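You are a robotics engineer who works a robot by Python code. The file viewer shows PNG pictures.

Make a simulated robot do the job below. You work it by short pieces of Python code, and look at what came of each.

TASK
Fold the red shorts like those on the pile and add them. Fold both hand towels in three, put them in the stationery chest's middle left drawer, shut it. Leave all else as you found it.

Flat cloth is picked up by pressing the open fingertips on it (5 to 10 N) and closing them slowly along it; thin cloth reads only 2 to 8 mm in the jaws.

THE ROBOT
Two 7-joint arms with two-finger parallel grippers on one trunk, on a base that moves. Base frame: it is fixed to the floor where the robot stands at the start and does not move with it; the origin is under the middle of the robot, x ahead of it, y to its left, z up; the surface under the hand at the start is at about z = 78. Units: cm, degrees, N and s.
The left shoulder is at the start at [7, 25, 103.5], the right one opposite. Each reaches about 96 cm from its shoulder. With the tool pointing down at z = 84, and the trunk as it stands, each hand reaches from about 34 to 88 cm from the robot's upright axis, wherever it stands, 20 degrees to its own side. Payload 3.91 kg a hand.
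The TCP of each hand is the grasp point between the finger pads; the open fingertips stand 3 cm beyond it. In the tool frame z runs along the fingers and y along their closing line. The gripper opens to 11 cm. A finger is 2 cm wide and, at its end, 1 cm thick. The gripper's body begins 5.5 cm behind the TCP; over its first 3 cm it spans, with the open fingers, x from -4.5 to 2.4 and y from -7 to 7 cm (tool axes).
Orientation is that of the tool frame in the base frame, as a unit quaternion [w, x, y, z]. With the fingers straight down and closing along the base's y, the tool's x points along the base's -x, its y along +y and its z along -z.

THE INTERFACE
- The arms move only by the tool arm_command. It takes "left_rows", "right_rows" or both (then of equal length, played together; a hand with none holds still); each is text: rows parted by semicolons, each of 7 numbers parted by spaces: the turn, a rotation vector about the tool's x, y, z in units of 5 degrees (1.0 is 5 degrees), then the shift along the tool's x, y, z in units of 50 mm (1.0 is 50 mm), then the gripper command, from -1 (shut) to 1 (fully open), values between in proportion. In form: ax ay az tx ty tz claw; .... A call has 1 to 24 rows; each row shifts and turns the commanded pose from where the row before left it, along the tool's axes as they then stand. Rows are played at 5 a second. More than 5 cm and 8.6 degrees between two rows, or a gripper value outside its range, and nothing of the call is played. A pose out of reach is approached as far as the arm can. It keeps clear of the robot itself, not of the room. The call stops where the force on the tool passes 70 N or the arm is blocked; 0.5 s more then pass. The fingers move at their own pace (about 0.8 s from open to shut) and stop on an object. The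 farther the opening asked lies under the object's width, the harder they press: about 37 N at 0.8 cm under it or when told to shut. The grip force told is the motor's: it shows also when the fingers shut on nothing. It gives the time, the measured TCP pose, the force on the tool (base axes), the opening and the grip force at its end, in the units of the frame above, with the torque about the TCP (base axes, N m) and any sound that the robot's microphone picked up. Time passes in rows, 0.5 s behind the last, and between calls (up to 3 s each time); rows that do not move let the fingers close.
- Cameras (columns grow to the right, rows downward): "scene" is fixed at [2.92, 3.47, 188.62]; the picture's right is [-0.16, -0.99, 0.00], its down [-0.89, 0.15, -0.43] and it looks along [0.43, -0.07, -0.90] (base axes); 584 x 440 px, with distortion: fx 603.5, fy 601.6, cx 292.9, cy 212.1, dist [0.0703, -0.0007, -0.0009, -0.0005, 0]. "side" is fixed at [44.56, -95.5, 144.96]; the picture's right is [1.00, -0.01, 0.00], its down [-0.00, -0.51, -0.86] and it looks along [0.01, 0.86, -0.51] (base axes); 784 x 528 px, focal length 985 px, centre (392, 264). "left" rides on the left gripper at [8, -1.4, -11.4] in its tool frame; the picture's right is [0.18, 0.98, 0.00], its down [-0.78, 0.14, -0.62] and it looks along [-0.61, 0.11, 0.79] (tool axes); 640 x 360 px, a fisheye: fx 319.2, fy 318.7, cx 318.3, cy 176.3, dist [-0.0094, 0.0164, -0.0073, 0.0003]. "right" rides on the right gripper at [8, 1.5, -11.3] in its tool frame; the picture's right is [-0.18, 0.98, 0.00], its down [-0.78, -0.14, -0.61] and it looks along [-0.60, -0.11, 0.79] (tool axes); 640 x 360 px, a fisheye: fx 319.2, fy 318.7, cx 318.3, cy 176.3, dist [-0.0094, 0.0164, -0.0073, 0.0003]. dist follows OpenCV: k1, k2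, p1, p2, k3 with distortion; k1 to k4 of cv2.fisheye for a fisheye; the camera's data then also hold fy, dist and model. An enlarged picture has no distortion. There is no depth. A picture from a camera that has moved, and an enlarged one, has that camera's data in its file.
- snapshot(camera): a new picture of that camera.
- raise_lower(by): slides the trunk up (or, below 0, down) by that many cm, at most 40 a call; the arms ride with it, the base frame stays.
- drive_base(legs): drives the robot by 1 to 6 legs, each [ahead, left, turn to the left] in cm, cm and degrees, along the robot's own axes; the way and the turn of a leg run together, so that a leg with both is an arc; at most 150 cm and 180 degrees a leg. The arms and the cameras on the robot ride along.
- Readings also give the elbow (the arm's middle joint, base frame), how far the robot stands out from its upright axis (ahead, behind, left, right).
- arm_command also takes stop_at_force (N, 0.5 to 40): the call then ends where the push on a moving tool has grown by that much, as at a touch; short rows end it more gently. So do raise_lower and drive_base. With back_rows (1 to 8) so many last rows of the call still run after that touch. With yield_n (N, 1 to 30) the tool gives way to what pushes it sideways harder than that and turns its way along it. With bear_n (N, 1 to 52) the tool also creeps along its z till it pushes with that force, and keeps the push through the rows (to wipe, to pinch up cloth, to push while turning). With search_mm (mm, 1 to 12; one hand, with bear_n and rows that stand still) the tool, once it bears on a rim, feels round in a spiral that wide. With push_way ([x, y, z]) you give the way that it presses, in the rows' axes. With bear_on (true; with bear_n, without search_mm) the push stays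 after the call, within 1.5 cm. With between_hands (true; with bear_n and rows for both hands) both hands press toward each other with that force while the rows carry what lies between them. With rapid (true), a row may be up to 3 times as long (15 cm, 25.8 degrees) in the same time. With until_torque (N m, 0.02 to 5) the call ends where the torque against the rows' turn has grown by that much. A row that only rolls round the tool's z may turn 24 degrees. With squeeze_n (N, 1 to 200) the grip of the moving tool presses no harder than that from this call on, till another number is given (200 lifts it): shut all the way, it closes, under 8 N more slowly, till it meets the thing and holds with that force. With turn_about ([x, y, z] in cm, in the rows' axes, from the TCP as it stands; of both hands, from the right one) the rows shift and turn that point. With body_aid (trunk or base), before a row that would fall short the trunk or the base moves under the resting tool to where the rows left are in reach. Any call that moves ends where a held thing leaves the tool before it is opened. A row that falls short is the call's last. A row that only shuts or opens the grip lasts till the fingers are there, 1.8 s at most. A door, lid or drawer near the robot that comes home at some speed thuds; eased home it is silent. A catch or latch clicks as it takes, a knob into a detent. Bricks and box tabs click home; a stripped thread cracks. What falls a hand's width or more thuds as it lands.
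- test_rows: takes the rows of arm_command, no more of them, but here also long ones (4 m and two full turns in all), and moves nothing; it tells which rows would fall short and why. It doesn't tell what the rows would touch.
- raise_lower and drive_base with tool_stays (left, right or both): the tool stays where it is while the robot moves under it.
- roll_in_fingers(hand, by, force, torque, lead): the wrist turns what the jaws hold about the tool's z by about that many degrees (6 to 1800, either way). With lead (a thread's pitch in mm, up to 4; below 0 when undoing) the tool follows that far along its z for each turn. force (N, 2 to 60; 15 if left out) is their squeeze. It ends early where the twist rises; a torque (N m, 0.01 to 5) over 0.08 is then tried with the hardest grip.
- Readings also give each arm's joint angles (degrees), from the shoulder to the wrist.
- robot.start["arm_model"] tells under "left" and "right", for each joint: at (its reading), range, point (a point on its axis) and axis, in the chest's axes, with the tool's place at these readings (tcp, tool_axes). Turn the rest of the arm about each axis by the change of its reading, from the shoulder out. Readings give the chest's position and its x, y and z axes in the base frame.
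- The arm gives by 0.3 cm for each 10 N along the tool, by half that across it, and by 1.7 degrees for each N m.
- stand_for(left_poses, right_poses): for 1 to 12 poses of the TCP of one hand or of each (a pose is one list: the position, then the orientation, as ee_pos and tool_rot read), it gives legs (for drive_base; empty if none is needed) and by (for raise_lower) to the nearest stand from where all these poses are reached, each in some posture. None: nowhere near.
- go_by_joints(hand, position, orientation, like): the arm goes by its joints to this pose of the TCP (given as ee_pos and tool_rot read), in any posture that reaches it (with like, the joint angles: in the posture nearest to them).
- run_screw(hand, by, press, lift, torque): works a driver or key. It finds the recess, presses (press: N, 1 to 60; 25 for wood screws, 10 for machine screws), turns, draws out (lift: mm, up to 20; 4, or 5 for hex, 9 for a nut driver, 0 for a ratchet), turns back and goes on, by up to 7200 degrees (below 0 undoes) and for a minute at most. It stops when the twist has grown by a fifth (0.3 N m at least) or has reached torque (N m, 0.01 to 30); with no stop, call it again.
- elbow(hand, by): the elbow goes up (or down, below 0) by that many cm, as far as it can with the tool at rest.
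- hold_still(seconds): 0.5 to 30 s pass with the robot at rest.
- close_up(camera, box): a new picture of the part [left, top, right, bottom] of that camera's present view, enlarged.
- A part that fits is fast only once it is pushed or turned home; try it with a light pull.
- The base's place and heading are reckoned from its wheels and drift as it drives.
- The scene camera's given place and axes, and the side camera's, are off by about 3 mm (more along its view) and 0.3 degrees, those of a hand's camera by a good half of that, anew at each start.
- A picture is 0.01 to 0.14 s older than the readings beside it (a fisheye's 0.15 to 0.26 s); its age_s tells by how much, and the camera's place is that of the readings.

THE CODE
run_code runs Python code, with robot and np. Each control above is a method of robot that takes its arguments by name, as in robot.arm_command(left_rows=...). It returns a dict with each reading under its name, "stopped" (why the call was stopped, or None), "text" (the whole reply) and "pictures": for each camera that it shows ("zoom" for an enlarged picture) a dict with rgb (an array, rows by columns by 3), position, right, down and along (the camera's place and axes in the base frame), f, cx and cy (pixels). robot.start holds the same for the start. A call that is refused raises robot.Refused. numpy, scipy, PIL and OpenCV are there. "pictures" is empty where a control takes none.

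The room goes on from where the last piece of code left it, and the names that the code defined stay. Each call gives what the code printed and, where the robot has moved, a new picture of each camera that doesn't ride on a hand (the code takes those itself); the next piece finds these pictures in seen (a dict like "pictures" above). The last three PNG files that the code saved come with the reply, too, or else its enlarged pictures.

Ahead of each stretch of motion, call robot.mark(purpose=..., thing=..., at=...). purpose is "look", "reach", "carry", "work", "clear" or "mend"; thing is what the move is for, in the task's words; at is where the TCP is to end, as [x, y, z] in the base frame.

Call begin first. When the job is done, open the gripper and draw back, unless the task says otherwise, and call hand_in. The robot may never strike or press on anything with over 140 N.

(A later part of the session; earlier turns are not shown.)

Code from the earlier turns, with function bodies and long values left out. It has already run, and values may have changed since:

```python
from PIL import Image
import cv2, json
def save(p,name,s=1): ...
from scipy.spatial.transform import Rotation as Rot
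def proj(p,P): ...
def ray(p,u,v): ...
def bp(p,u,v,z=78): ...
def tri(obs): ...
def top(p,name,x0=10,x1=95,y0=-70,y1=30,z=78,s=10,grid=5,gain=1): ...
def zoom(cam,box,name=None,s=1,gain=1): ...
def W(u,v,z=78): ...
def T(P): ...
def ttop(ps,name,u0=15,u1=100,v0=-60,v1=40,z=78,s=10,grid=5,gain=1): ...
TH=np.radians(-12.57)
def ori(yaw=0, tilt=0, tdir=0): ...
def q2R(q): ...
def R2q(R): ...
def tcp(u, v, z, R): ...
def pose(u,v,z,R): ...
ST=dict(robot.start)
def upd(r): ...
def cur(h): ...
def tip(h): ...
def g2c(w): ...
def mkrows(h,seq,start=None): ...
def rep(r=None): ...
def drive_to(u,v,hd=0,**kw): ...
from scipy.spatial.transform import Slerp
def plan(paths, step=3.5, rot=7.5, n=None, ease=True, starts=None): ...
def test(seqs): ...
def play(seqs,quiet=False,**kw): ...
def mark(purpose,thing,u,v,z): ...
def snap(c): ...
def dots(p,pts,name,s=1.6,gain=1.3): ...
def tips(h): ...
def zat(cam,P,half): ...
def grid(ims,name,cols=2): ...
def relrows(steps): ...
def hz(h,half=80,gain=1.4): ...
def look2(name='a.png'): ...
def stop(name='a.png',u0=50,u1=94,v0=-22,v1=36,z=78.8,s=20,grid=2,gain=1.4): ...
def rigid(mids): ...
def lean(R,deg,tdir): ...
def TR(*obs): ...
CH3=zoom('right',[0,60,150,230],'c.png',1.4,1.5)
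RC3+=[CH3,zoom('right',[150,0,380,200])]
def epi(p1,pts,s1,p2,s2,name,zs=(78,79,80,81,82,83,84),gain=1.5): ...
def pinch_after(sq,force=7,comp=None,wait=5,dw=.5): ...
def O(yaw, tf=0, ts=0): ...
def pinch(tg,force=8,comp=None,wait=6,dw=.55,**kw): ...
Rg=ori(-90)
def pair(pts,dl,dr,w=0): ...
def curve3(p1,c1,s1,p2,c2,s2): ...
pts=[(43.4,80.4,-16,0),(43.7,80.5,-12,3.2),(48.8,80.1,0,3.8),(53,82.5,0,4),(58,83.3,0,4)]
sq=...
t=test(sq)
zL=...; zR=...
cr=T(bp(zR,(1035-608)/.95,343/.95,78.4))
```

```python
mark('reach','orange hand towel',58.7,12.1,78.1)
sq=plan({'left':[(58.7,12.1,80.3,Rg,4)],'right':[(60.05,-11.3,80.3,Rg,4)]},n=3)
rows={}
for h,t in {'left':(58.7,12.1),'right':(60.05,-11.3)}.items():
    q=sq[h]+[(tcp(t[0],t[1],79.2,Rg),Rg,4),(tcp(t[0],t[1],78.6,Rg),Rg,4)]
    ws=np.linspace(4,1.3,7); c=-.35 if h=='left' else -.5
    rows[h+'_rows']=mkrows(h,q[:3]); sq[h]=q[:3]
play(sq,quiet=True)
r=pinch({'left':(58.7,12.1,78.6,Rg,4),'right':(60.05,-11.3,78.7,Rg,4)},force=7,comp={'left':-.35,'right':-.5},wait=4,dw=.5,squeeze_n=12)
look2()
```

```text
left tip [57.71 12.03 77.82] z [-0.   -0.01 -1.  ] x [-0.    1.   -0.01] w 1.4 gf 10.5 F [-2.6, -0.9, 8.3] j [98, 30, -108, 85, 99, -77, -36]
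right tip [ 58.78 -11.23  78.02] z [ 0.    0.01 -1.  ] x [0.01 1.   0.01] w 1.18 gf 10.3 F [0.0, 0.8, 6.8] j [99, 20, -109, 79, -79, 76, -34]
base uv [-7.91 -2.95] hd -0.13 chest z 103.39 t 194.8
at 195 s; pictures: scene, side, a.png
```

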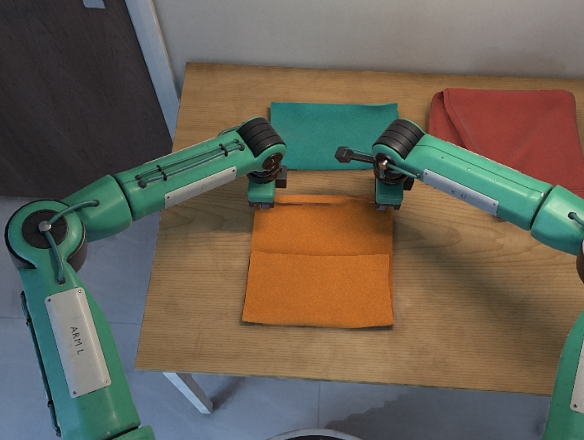

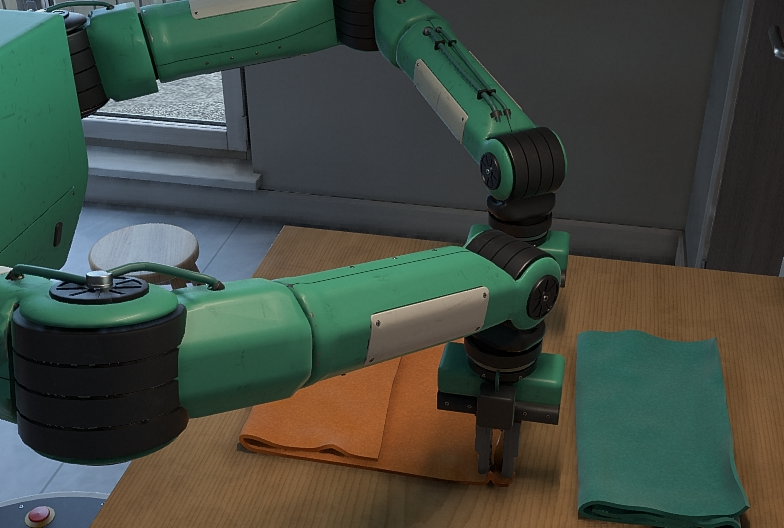

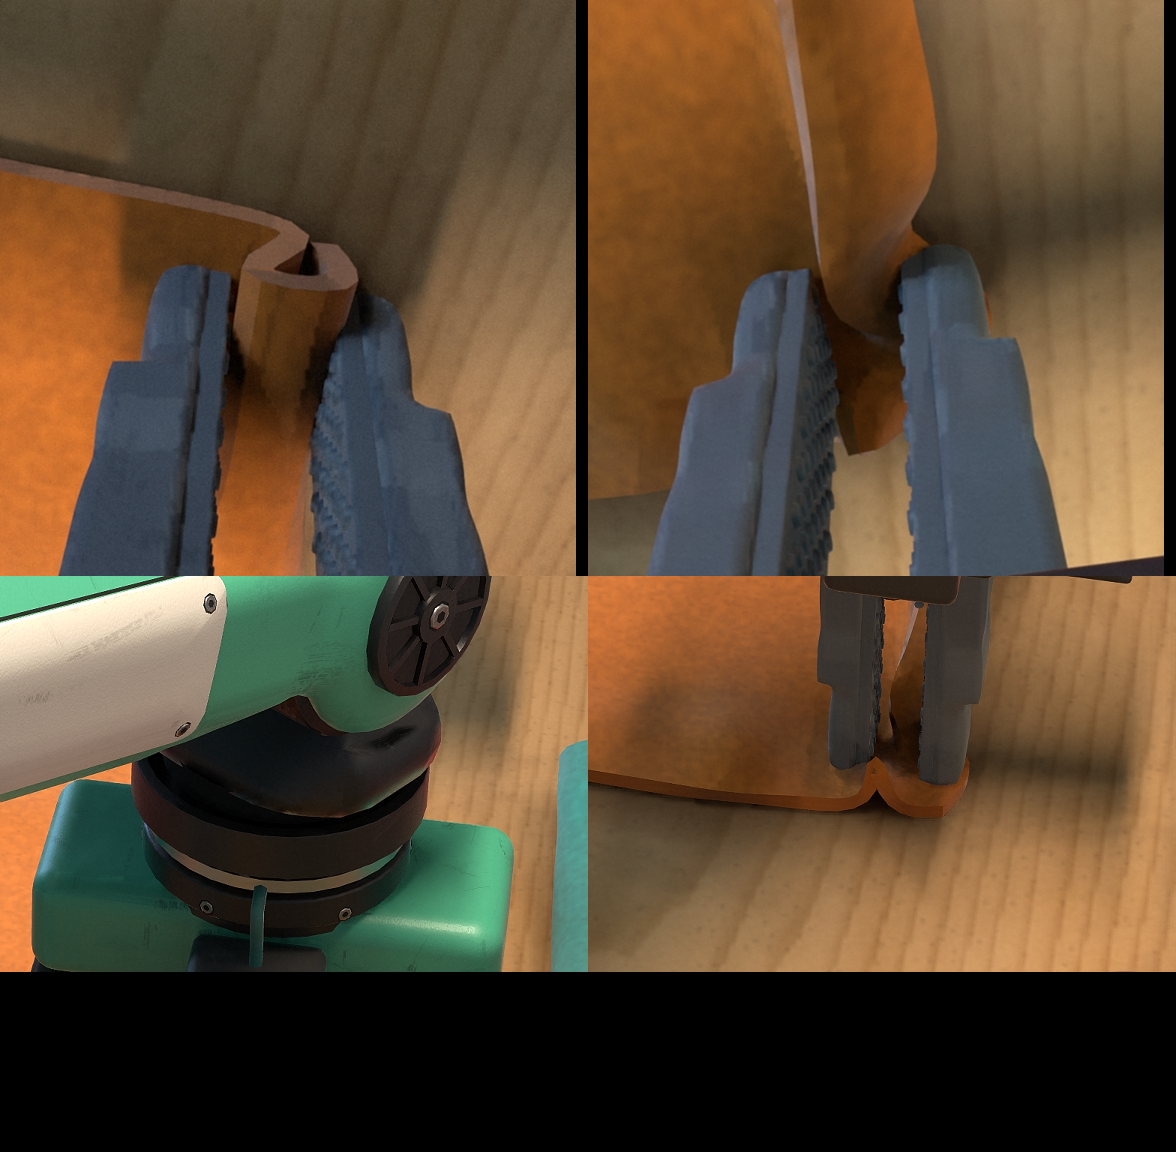

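```python
mark('work','orange hand towel',37.5,12.6,81)
pts=[(-2.2,82.8,0,.2),(-7,87.3,3,.4),(-12,88.2,8,.6),(-17.6,85.4,14,.85),(-20.6,81.3,18,1)]
tl,tr=tip('left'),tip('right')
sq=plan({'left':[(57.7+du*(20.1/20.6),12.05+.55*f,z,O(-90,tf),0) for du,z,tf,f in pts],'right':[(58.7+du*(21.3/20.6),-11.2+.4*f,z,O(-90,tf),0) for du,z,tf,f in pts]},step=2.0)
for h in sq: sq[h]=[(*cur(h),0)]*2+sq[h]
t=test(sq)
if 'every row' in t['text']:
    r=play(sq,squeeze_n=22)
    stop('a.png',24,56,-20,20,79,22)
    zd=zoom('side',[180,260,460,528],'b.png',1.3,1.4)
    zL=zoom('left',[180,0,460,200]);zR=zoom('right',[180,0,460,200]); grid([dots(zL,[],None,.95),dots(zR,[],None,.95)],'c.png',2)
```

```text
18 rows: every row is in reach
left tip [37.7  12.6  80.92] z [ 0.31  0.01 -0.95] x [-0.    1.    0.01] w 1.23 gf 21.3 F [-0.1, -1.2, 0.1] j [108, 43, -112, 135, 74, -75, 5]
right tip [ 37.43 -10.9   80.87] z [ 0.31  0.   -0.95] x [-0.01  1.    0.  ] w 0.4 gf 23.9 F [0.7, 1.3, 0.1] j [110, 29, -112, 131, -104, 73, 13]
base uv [-7.9  -2.95] hd -0.13 chest z 103.37 t 199.6
at 200 s; pictures: scene, side, a.png, b.png, c.png
```

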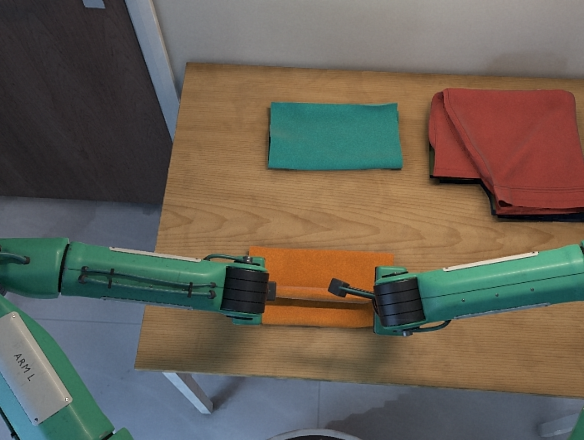

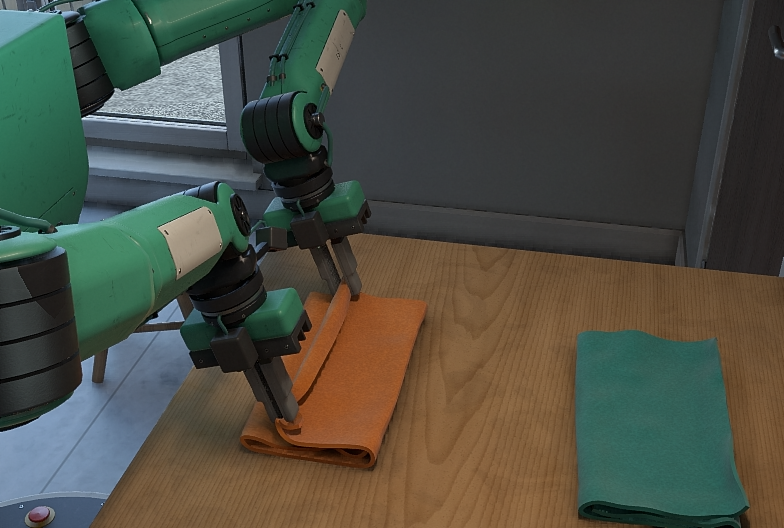

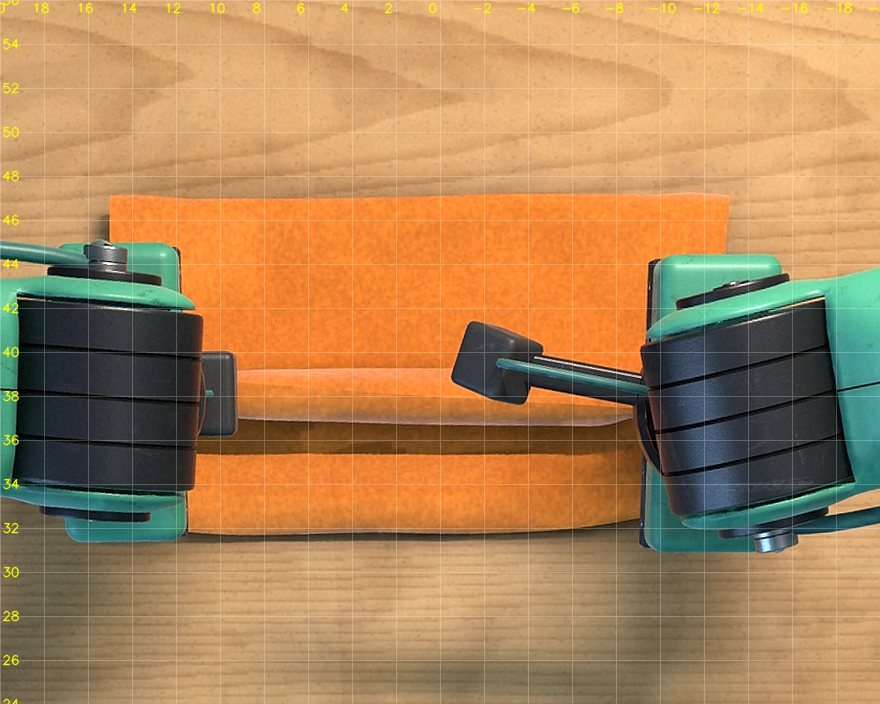

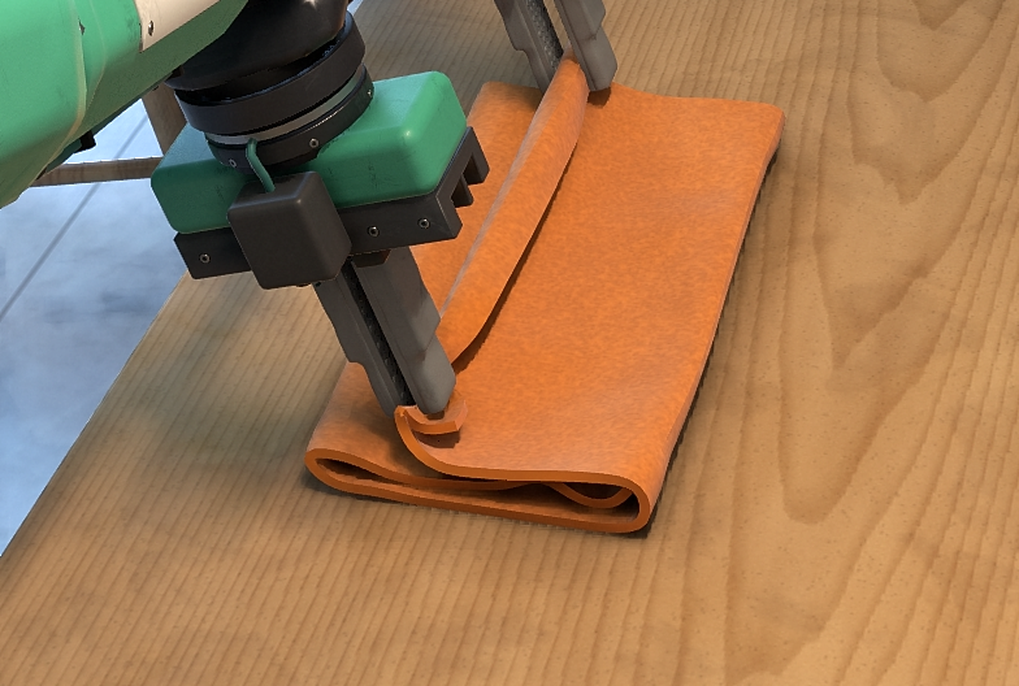

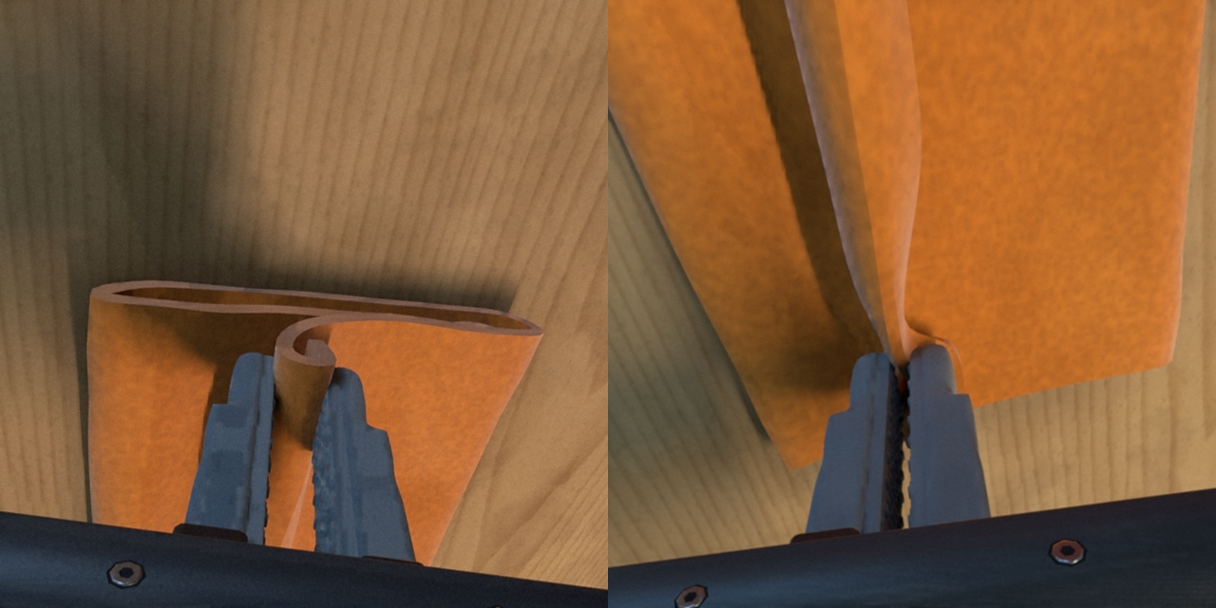

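```python
mark('clear','orange hand towel',30,12.6,85)
pts=[(37.7,81.1,7,5),(37.2,81.0,-10,5),(34,81.0,-15,5),(30.4,81.15,-15,5),(29.8,85.5,-15,5)]
sq=plan({'left':[(u,12.6,z,O(-90,tf),w) for u,z,tf,w in pts],'right':[(u,-10.9,z,O(-90,tf),w) for u,z,tf,w in pts]},step=1.4,rot=4)
t=test(sq)
if 'every row' in t['text']:
    r=play(sq)
    stop('a.png',24,56,-20,20,79,22)
    zd=zoom('side',[180,260,460,528],'b.png',1.3,1.4)
    zL=zoom('left',[220,0,560,240]);zR=zoom('right',[220,0,560,240]); grid([dots(zL,[],None,.95),dots(zR,[],None,.95)],'c.png',2)
```

```text
17 rows: every row is in reach
left tip [29.83 12.71 85.54] z [-0.26  0.   -0.97] x [0.01 1.   0.  ] w 4.97 gf 0.0 F [-0.2, -0.2, -0.4] j [109, 44, -105, 128, 115, -83, -11]
right tip [ 29.79 -10.89  85.46] z [-0.25 -0.01 -0.97] x [ 0.    1.   -0.01] w 5.05 gf 0.1 F [0.0, 0.1, -0.2] j [109, 31, -104, 124, -64, 79, -4]
base uv [-7.9  -2.95] hd -0.13 chest z 103.34 t 203.5
at 203 s; pictures: scene, side, a.png, b.png, c.png
```

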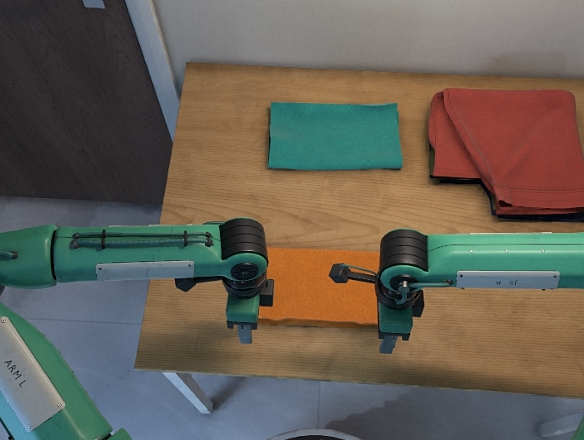

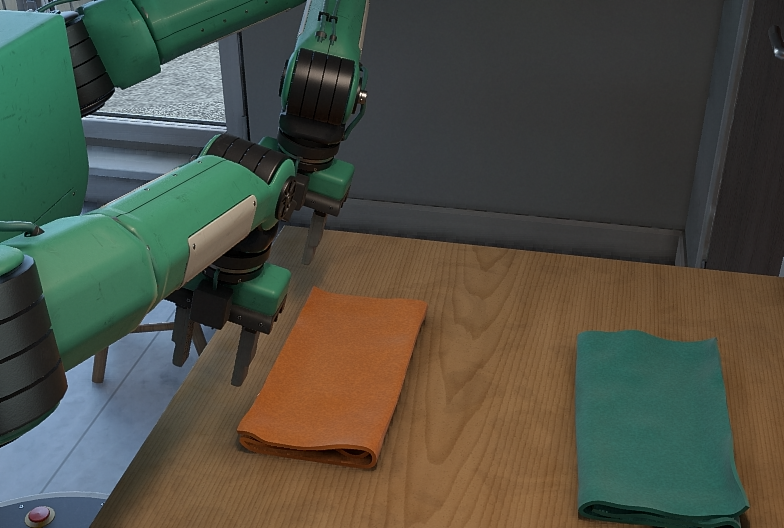

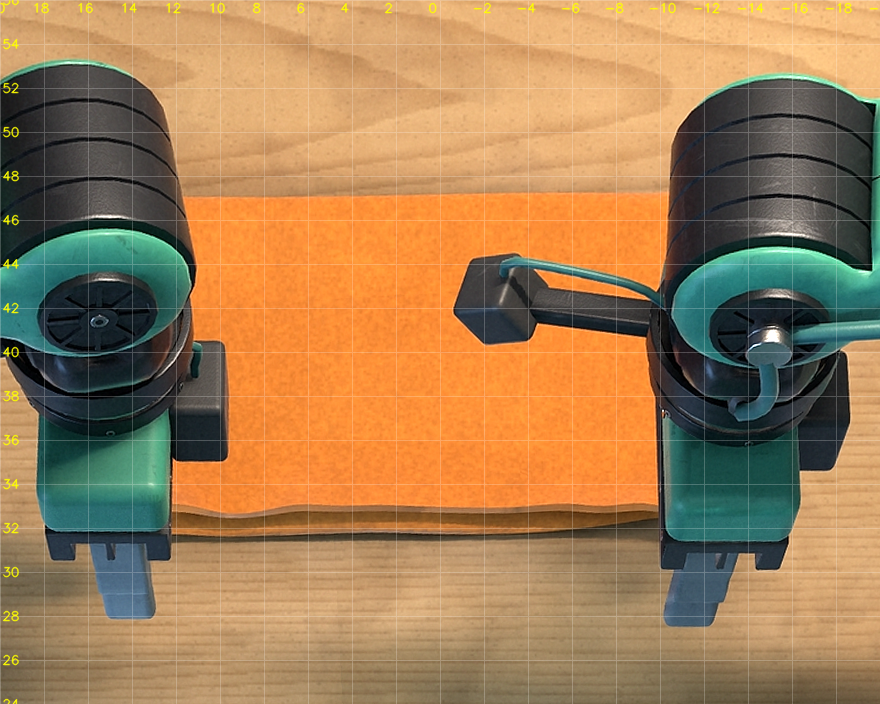

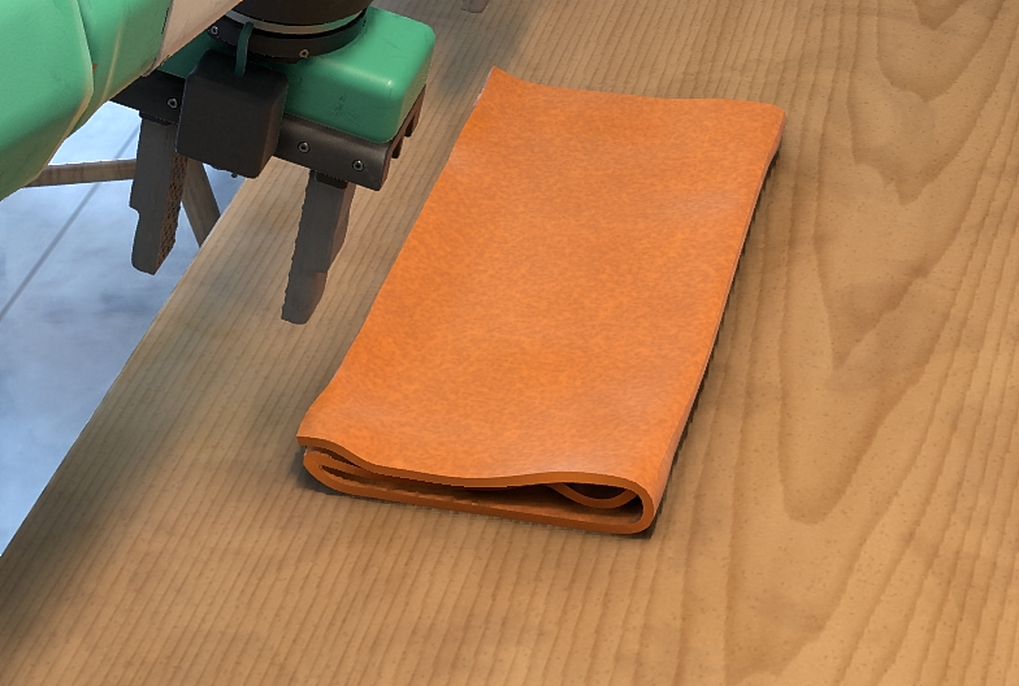

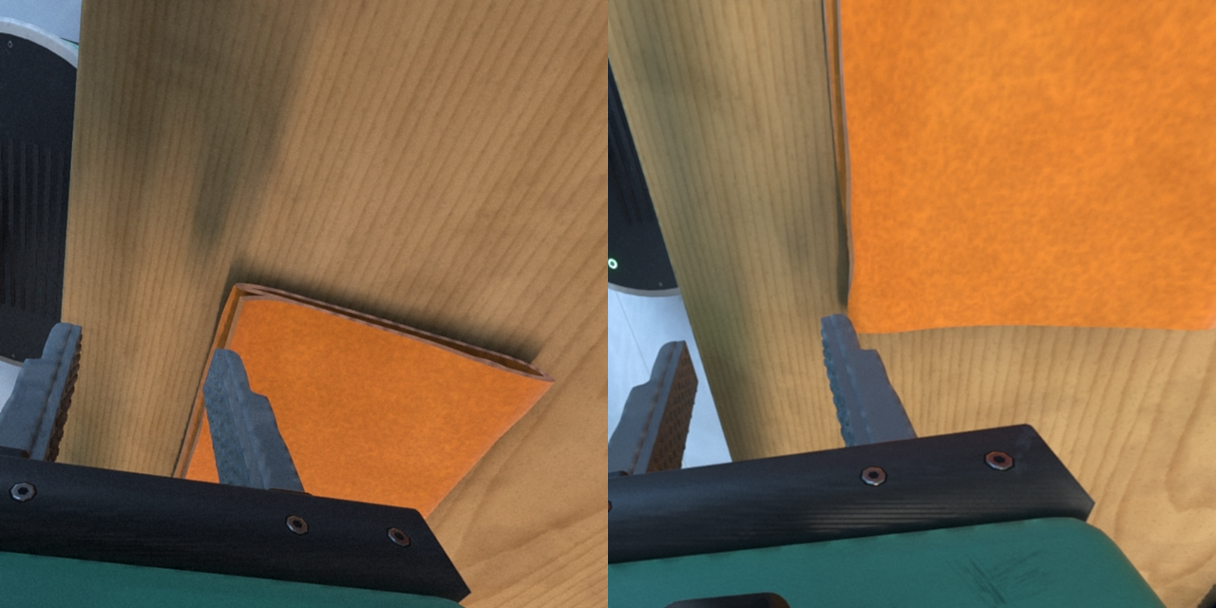

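```python
def onu(p,a,b,u):
    d=T(ray(p,a,b)); o=T(np.asarray(p['position'])); return o+d*(u-o[0])/d[0]
for u in (43.5,44.5,45):
    print(u,[np.round(onu(CH3,a/1.4,b/1.4,u),1).tolist() for a,b in[(526,440),(758,302),(237,410),(487,310)]])
print('bases')
for u in (46,46.5,47): print(u,[np.round(onu(CH3,a/1.4,b/1.4,u),1).tolist() for a,b in[(558,473),(776,331),(264,433),(504,327)]])
print('gaps',[np.round(onu(CH3,a/1.4,b/1.4,46.7),1).tolist() for a,b in[(378,457),(625,330),(830,368),(5,527),(50,622),(755,262),(425,325),(280,402)]])
print('floor',[np.round(T(bp(CH3,a/1.4,b/1.4,0)),1).tolist() for a,b in[(160,425),(0,300),(70,465),(0,400),(425,325),(760,255)]])
def front(ps,name,u=46.7,v0=-200,v1=-55,z0=0,z1=100,s=7,gain=1.3,grid=10):
    vs=v1-np.arange(int((v1-v0)*s))/s; zs=z1-np.arange(int((z1-z0)*s))/s
    Z,V=np.meshgrid(zs,vs,indexing='ij'); X=u*np.cos(TH)-V*np.sin(TH);Y=u*np.sin(TH)+V*np.cos(TH)
    im=np.zeros(Z.shape+(3,),np.uint8)
    for p in ps:
        uv=proj(p,np.stack([X,Y,Z],-1)).astype(np.float32); src=np.asarray(p['rgb']).astype(np.uint8)
        m=(uv[...,0]>1)&(uv[...,1]>1)&(uv[...,0]<src.shape[1]-2)&(uv[...,1]<src.shape[0]-2)
        t=cv2.remap(src,uv[...,0],uv[...,1],cv2.INTER_CUBIC); im[m]=t[m]
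    im=np.clip(im*float(gain),0,255).astype(np.uint8)
    for z in np.arange(np.ceil(z0/grid)*grid,z1,grid): cv2.putText(im,'%g-'%z,(2,int((z1-z)*s)+4),0,.42,(255,255,0),1,cv2.LINE_AA)
    for v in np.arange(np.ceil(v0/grid)*grid,v1,grid): cv2.putText(im,'%g'%v,(int((v1-v)*s)-14,12),0,.42,(255,255,0),1,cv2.LINE_AA); cv2.line(im,(int((v1-v)*s),14),(int((v1-v)*s),22),(255,255,0),1)
    Image.fromarray(im).save(name)
front([RC3[0],CH3],'a.png')
R=snap('right');L=snap('left');grid([dots(L,[],None),dots(R,[],None)],'b.png',1)
```

```text
43.5 [[43.5, -93.5, 70.4], [43.5, -94.3, 48.9], [43.5, -138.2, 50.1], [43.5, -137.5, 28.2]]
44.5 [[44.5, -97.4, 67.1], [44.5, -98.3, 43.9], [44.5, -146.0, 45.1], [44.5, -145.2, 21.3]]
45 [[45.0, -99.4, 65.5], [45.0, -100.3, 41.3], [45.0, -149.9, 42.6], [45.0, -149.1, 17.9]]
bases
46 [[46.0, -95.1, 69.0], [46.0, -95.5, 47.5], [46.0, -141.4, 48.0], [46.0, -142.1, 23.8]]
46.5 [[46.5, -96.8, 67.6], [46.5, -97.2, 45.4], [46.5, -144.7, 45.9], [46.5, -145.5, 20.8]]
47 [[47.0, -98.5, 66.2], [47.0, -98.9, 43.2], [47.0, -148.0, 43.7], [47.0, -148.8, 17.9]]
gaps [[46.7, -120.3, 57.7], [46.7, -120.7, 33.2], [46.7, -86.0, 56.9], [46.7, -153.1, 57.6], [46.7, -120.7, 75.4], [46.7, -121.5, 11.6], [46.7, -169.6, 7.8], [46.7, -157.8, 34.4]]
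floor [[53.5, -230.0, 0.0], [34.9, -231.2, 0.0], [56.5, -250.4, 0.0], [46.2, -248.2, 0.0], [47.9, -179.2, -0.0], [47.8, -129.2, 0.0]]
at 203 s; pictures: a.png, b.png
```

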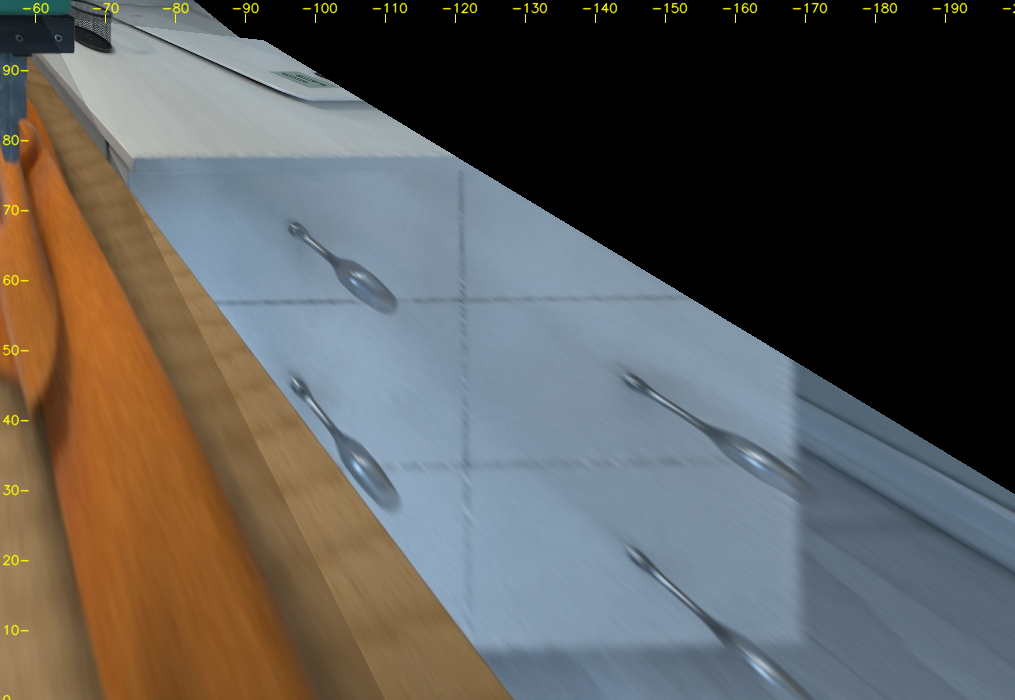

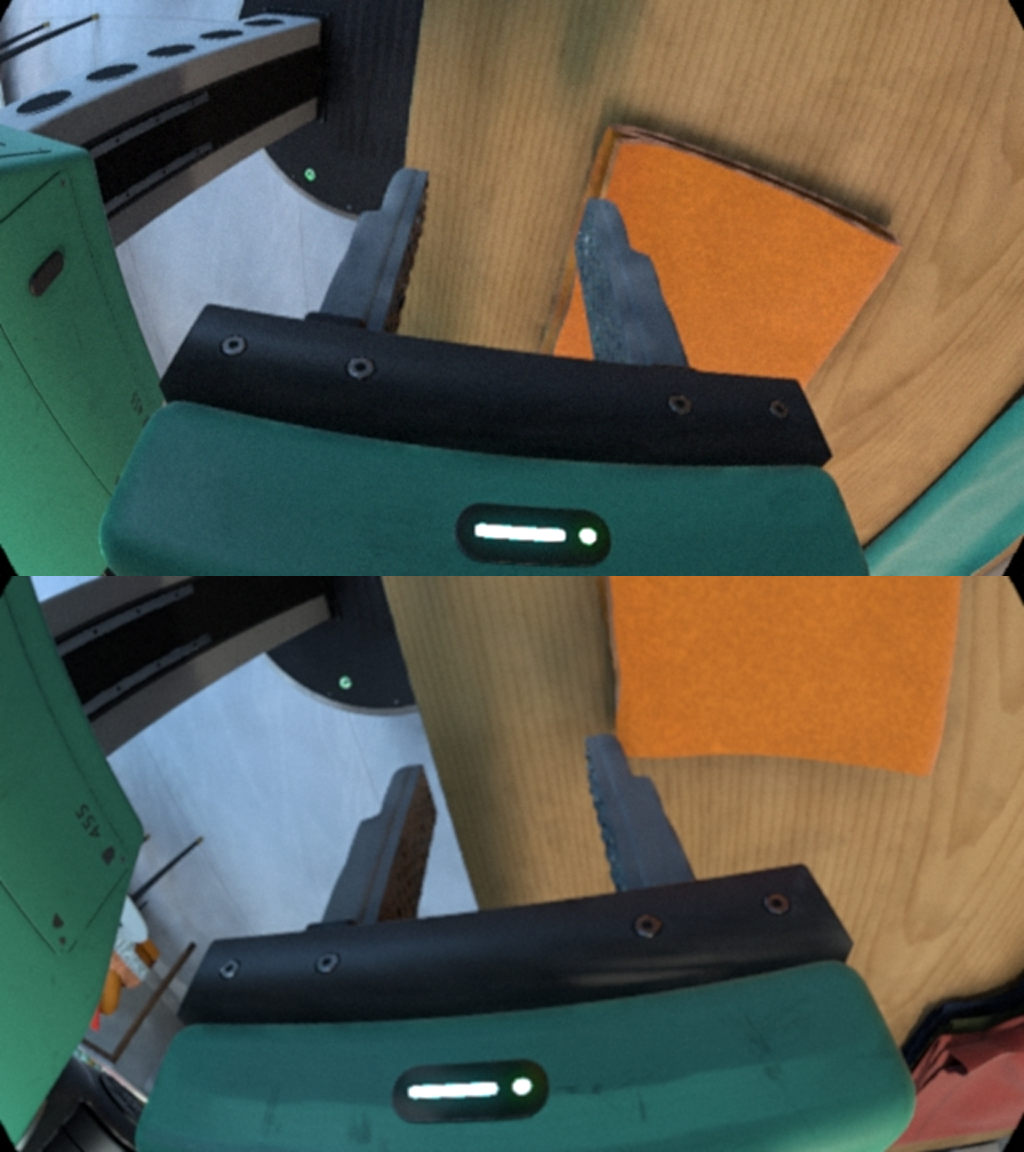

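```python
zr=zoom('right',[20,120,220,350],'a.png',1.4,1.4)
for a,b in[(200,840),(145,838),(192,945)]: print(np.round(T(bp(R,a/1.6,(b-576)/1.6,0)),0))
ims=[]
for p in (R,zr): 
    ttop(p,'t.png',-160,60,-240,0,0,2.6,20,1.4); ims.append(np.array(Image.open('t.png')))
grid(ims,'b.png')
```

```text
[-128.  -79.    0.]
[-169.  -77.    0.]
[-195. -149.    0.]
at 203 s; pictures: a.png, t.png, b.png
```

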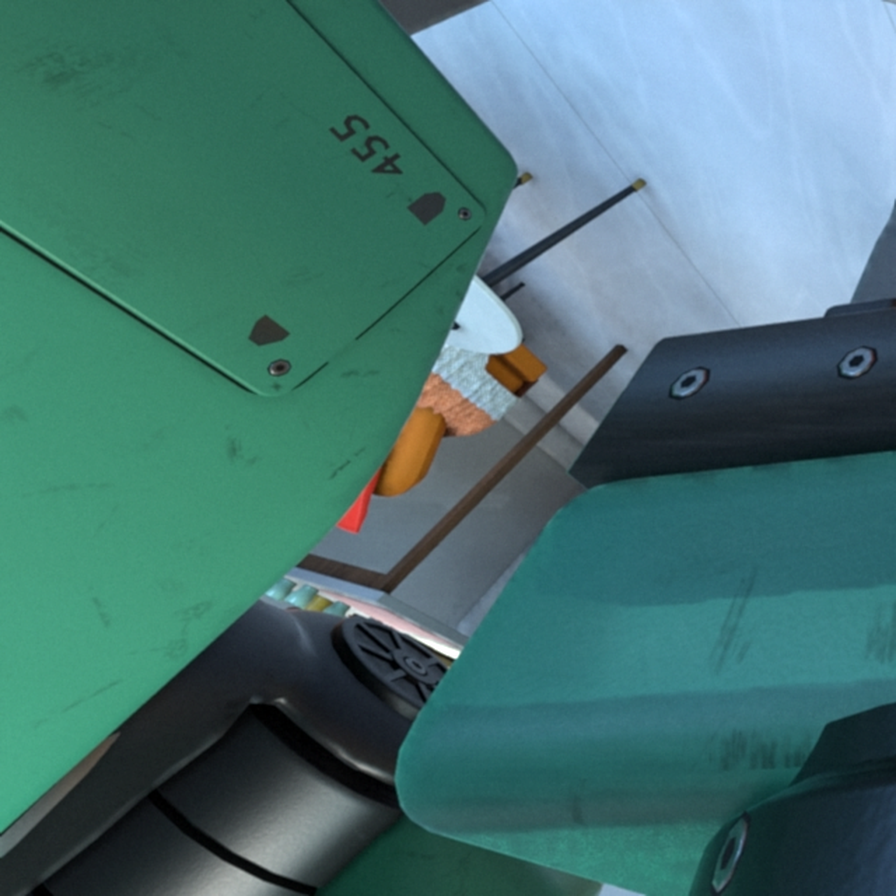

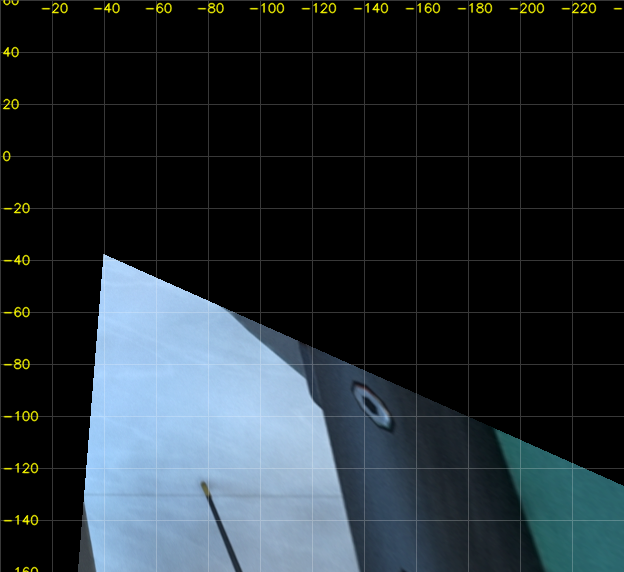

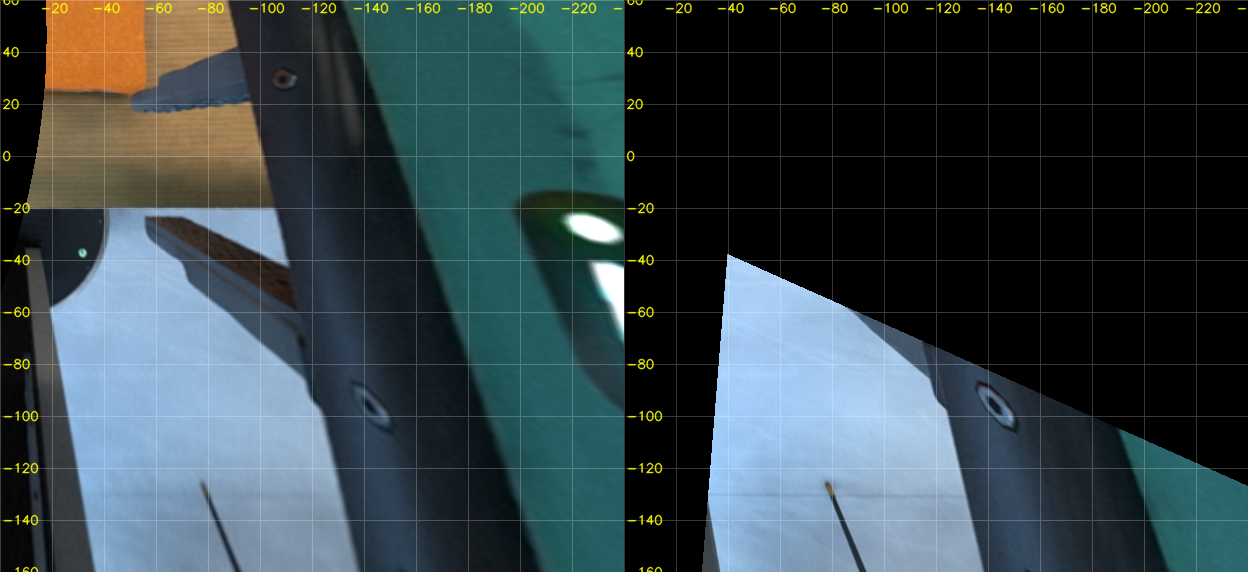

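```python
mark('reach',"stationery chest's middle left drawer",45,-97,45.5)
r=drive_to(-22,-80,0)
L=snap('left');R=snap('right');grid([dots(L,[W(44,-97,45.5)],None),dots(R,[W(44,-97,45.5)],None)],'b.png',1)
```

```text
left tip [ 16.05 -63.57  85.54] z [-0.26  0.   -0.97] x [ 0.01  1.   -0.  ] w 4.97 gf 0.0 F [-0.1, -0.1, -0.3] j [109, 44, -105, 128, 115, -83, -11]
right tip [ 15.95 -87.16  85.52] z [-0.25 -0.   -0.97] x [ 0.  1. -0.] w 5.05 gf 0.2 F [-0.2, 0.2, 0.0] j [109, 32, -104, 124, -64, 79, -4]
base uv [-21.85 -79.28] hd -0.13 chest z 103.36 t 207.8
at 208 s; pictures: scene, side, b.png
```

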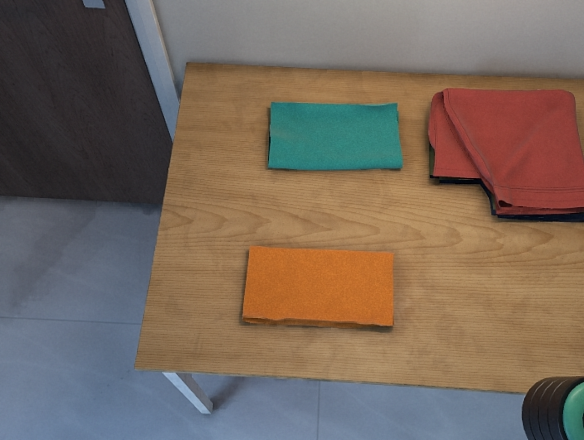

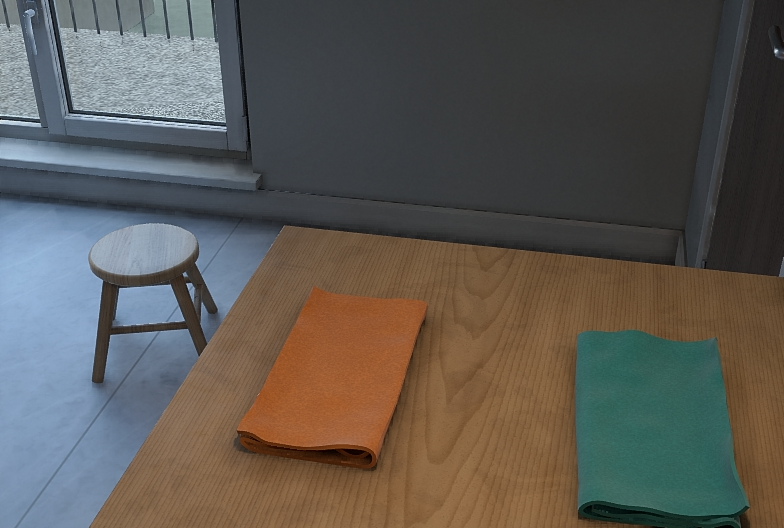

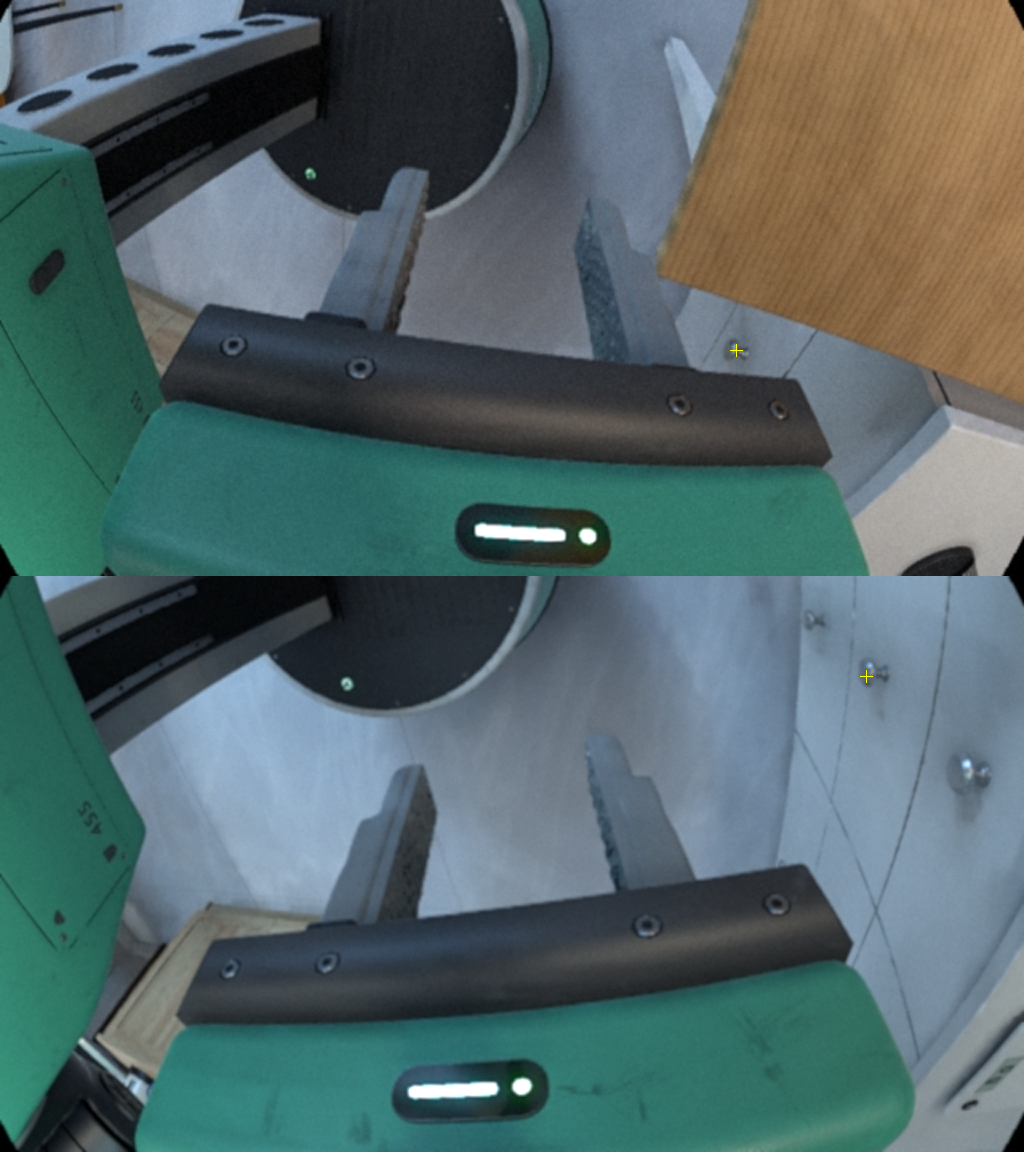

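```python
kl=zoom('left',[435,195,495,245]);kr=zoom('right',[515,35,575,85])
grid([dots(kl,[W(44,-97,45.5)],None,.9),dots(kr,[W(44,-97,45.5)],None,.9)],'a.png')
zw=zoom('right',[50,190,220,340],'b.png',1.3,1.5)
KR0=[R,zoom('right',[480,0,640,200]),zoom('right',[480,160,640,360])]
front(KR0,'c.png',u=46.7,v0=-180,v1=-60,z0=0,z1=90,s=8)
print([np.round(T(bp(R,a/1.6,(b-576)/1.6,0)),0) for a,b in[(210,905),(318,915)]])
```

```text
[array([-164., -190.,    0.]), array([ -99., -189.,    0.])]
at 208 s; pictures: a.png, b.png, c.png
```

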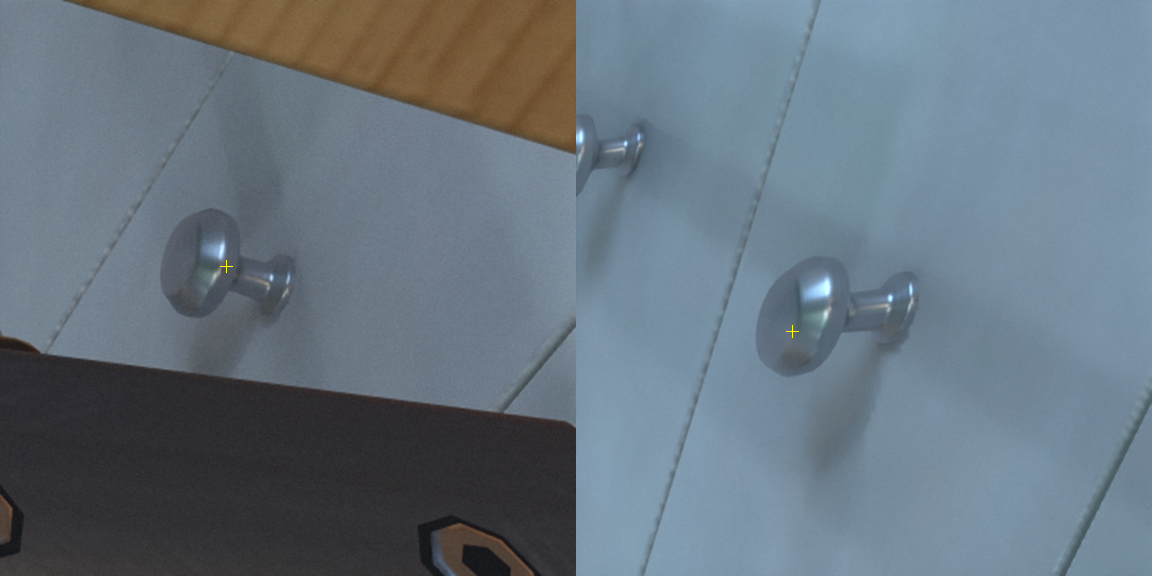

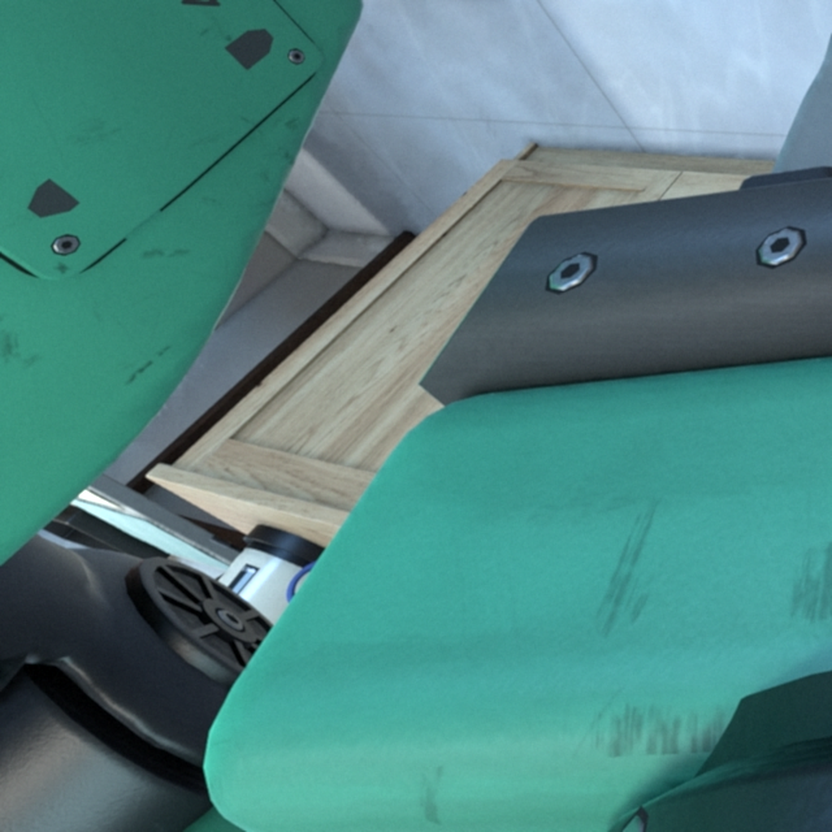

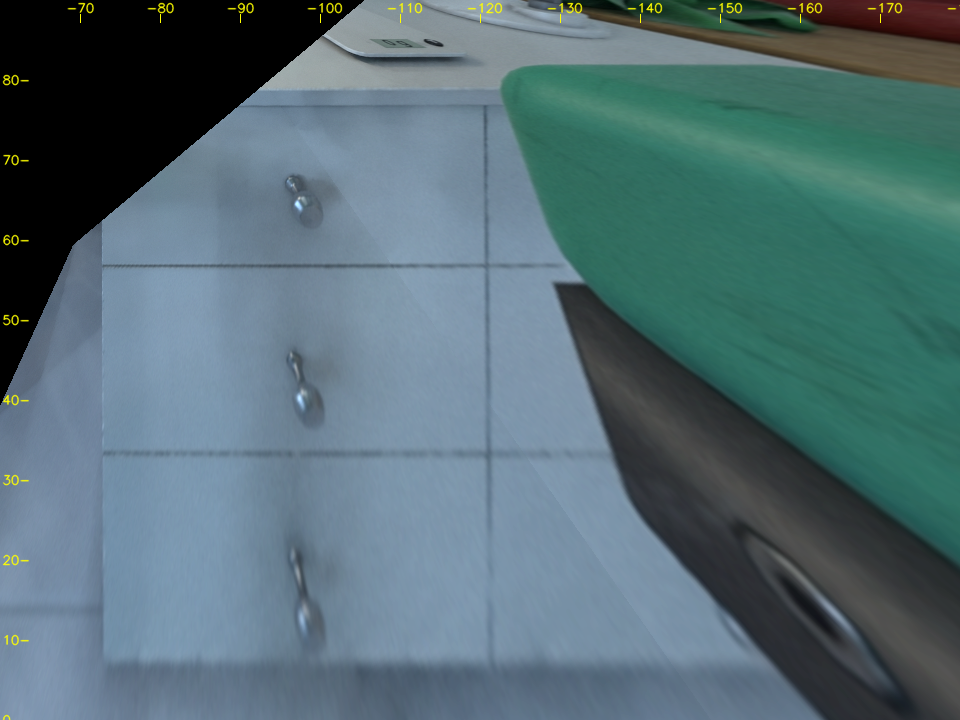

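```python
K=TR((kl,200,263,.9),(kr,803-576,317,.9)); TR((kl,282,285,.9),(kr,905-576,306,.9))
print('head dia',np.linalg.norm(onu(kr,(815-576)/.9,257/.9,K[0])-onu(kr,(790-576)/.9,376/.9,K[0])))
AM=robot.start['arm_model']
def fk(h,q):
    m=AM[h]; pts=[np.array(p,float) for p in m['point']]+[np.array(m['tcp'],float)]; ax=[np.array(a,float) for a in m['axis']]; Rt=Rot.from_matrix(np.array(m['tool_axes']).T)
    for i in range(7):
        Q=Rot.from_rotvec(ax[i]/np.linalg.norm(ax[i])*np.radians(q[i]-m['at'][i]))
        for j in range(i+1,8): pts[j]=pts[i]+Q.apply(pts[j]-pts[i])
        for j in range(i+1,7): ax[j]=Q.apply(ax[j])
        Rt=Q*Rt
    return pts,Rt
def armpts(h):
    pts,_=fk(h,ST[h+'_joint angles']); A=np.array(ST['chest axes']); c=np.array(ST['chest position'])
    out=[]
    for M in (A,A.T):
        P=[c+M@p for p in pts]; out.append((np.linalg.norm(P[-1]-cur(h)[0]),P))
    return [T(p) for p in min(out,key=lambda o:o[0])[1]]
def clear_table(h):
    P=armpts(h); lo=np.array([22.6,-68.5,0]);hi=np.array([93,34,78]); d=[]
    for a,b in((P[1],P[3]),(P[3],P[5]),(P[5],P[7])):
        X=np.linspace(a,b,30); d.append(round(float(np.linalg.norm(X-np.clip(X,lo,hi),axis=1).min()),1))
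    return np.round(P[3],1),d
print(clear_table('left'),clear_table('right'))
RK=lean(ori(0),60,0)
print(np.round(T(RK.as_matrix()[:,0]),2),np.round(T(RK.as_matrix()[:,2]),2))
for RKt in (lean(ori(-90),60,0),RK,lean(ori(-180),60,0)):
    mid=Slerp([0,1],Rot.concatenate([cur('right')[1],RKt]))(.6)
    sq=plan({'right':[(24,-95,68,mid,6),(36,-96.7,50,RKt,6),(45.3,-96.7,44.6,RKt,6),(13,-96.7,44.6,RKt,6)]},step=4); test(sq)
```

```text
[ 43.05 -96.08  47.04] [0.42 0.42]
[ 45.52 -96.11  46.91] [0.44 0.44]
head dia 3.175075210225264
(array([ 14. , -27.7, 112.6]), [35.6, 29.0, 12.2]) (array([  18.3, -123.3,  114.3]), [57.2, 34.5, 22.3])
[-0.5   0.   -0.87] [ 0.87  0.   -0.5 ]
37 rows: right hand would fall short: row 9, 10, 11, 12, 13, 14, 15, 16, 17, 18, 19, 20, 21, 22, 23, 24 (row 9: joint 3, 5 at its end (1 is at the shoulder); short by 2.4 cm and 3.0 degrees; another posture of the arm reaches the last pose; with body_aid the robot looks for a place from which the rows are in reach)
42 rows: right hand would fall short: row 12, 13, 14, 15, 16, 17, 18, 19, 20, 21, 22, 23, 24 (row 12: joint 3, 5 at its end (1 is at the shoulder); short by 2.6 cm and 5.0 degrees; another posture of the arm reaches the last pose; with body_aid the robot looks for a place from which the rows are in reach)
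42 rows: right hand would fall short: row 10, 11, 12, 13, 14, 15, 16, 17, 18, 19, 20, 21, 22, 23, 24 (row 10: joint 5 at its end (1 is at the shoulder); short by 1.6 cm and 4.0 degrees; another posture of the arm reaches the last pose; with body_aid the robot looks for a place from which the rows are in reach)
at 208 s; pictures: scene, side
```

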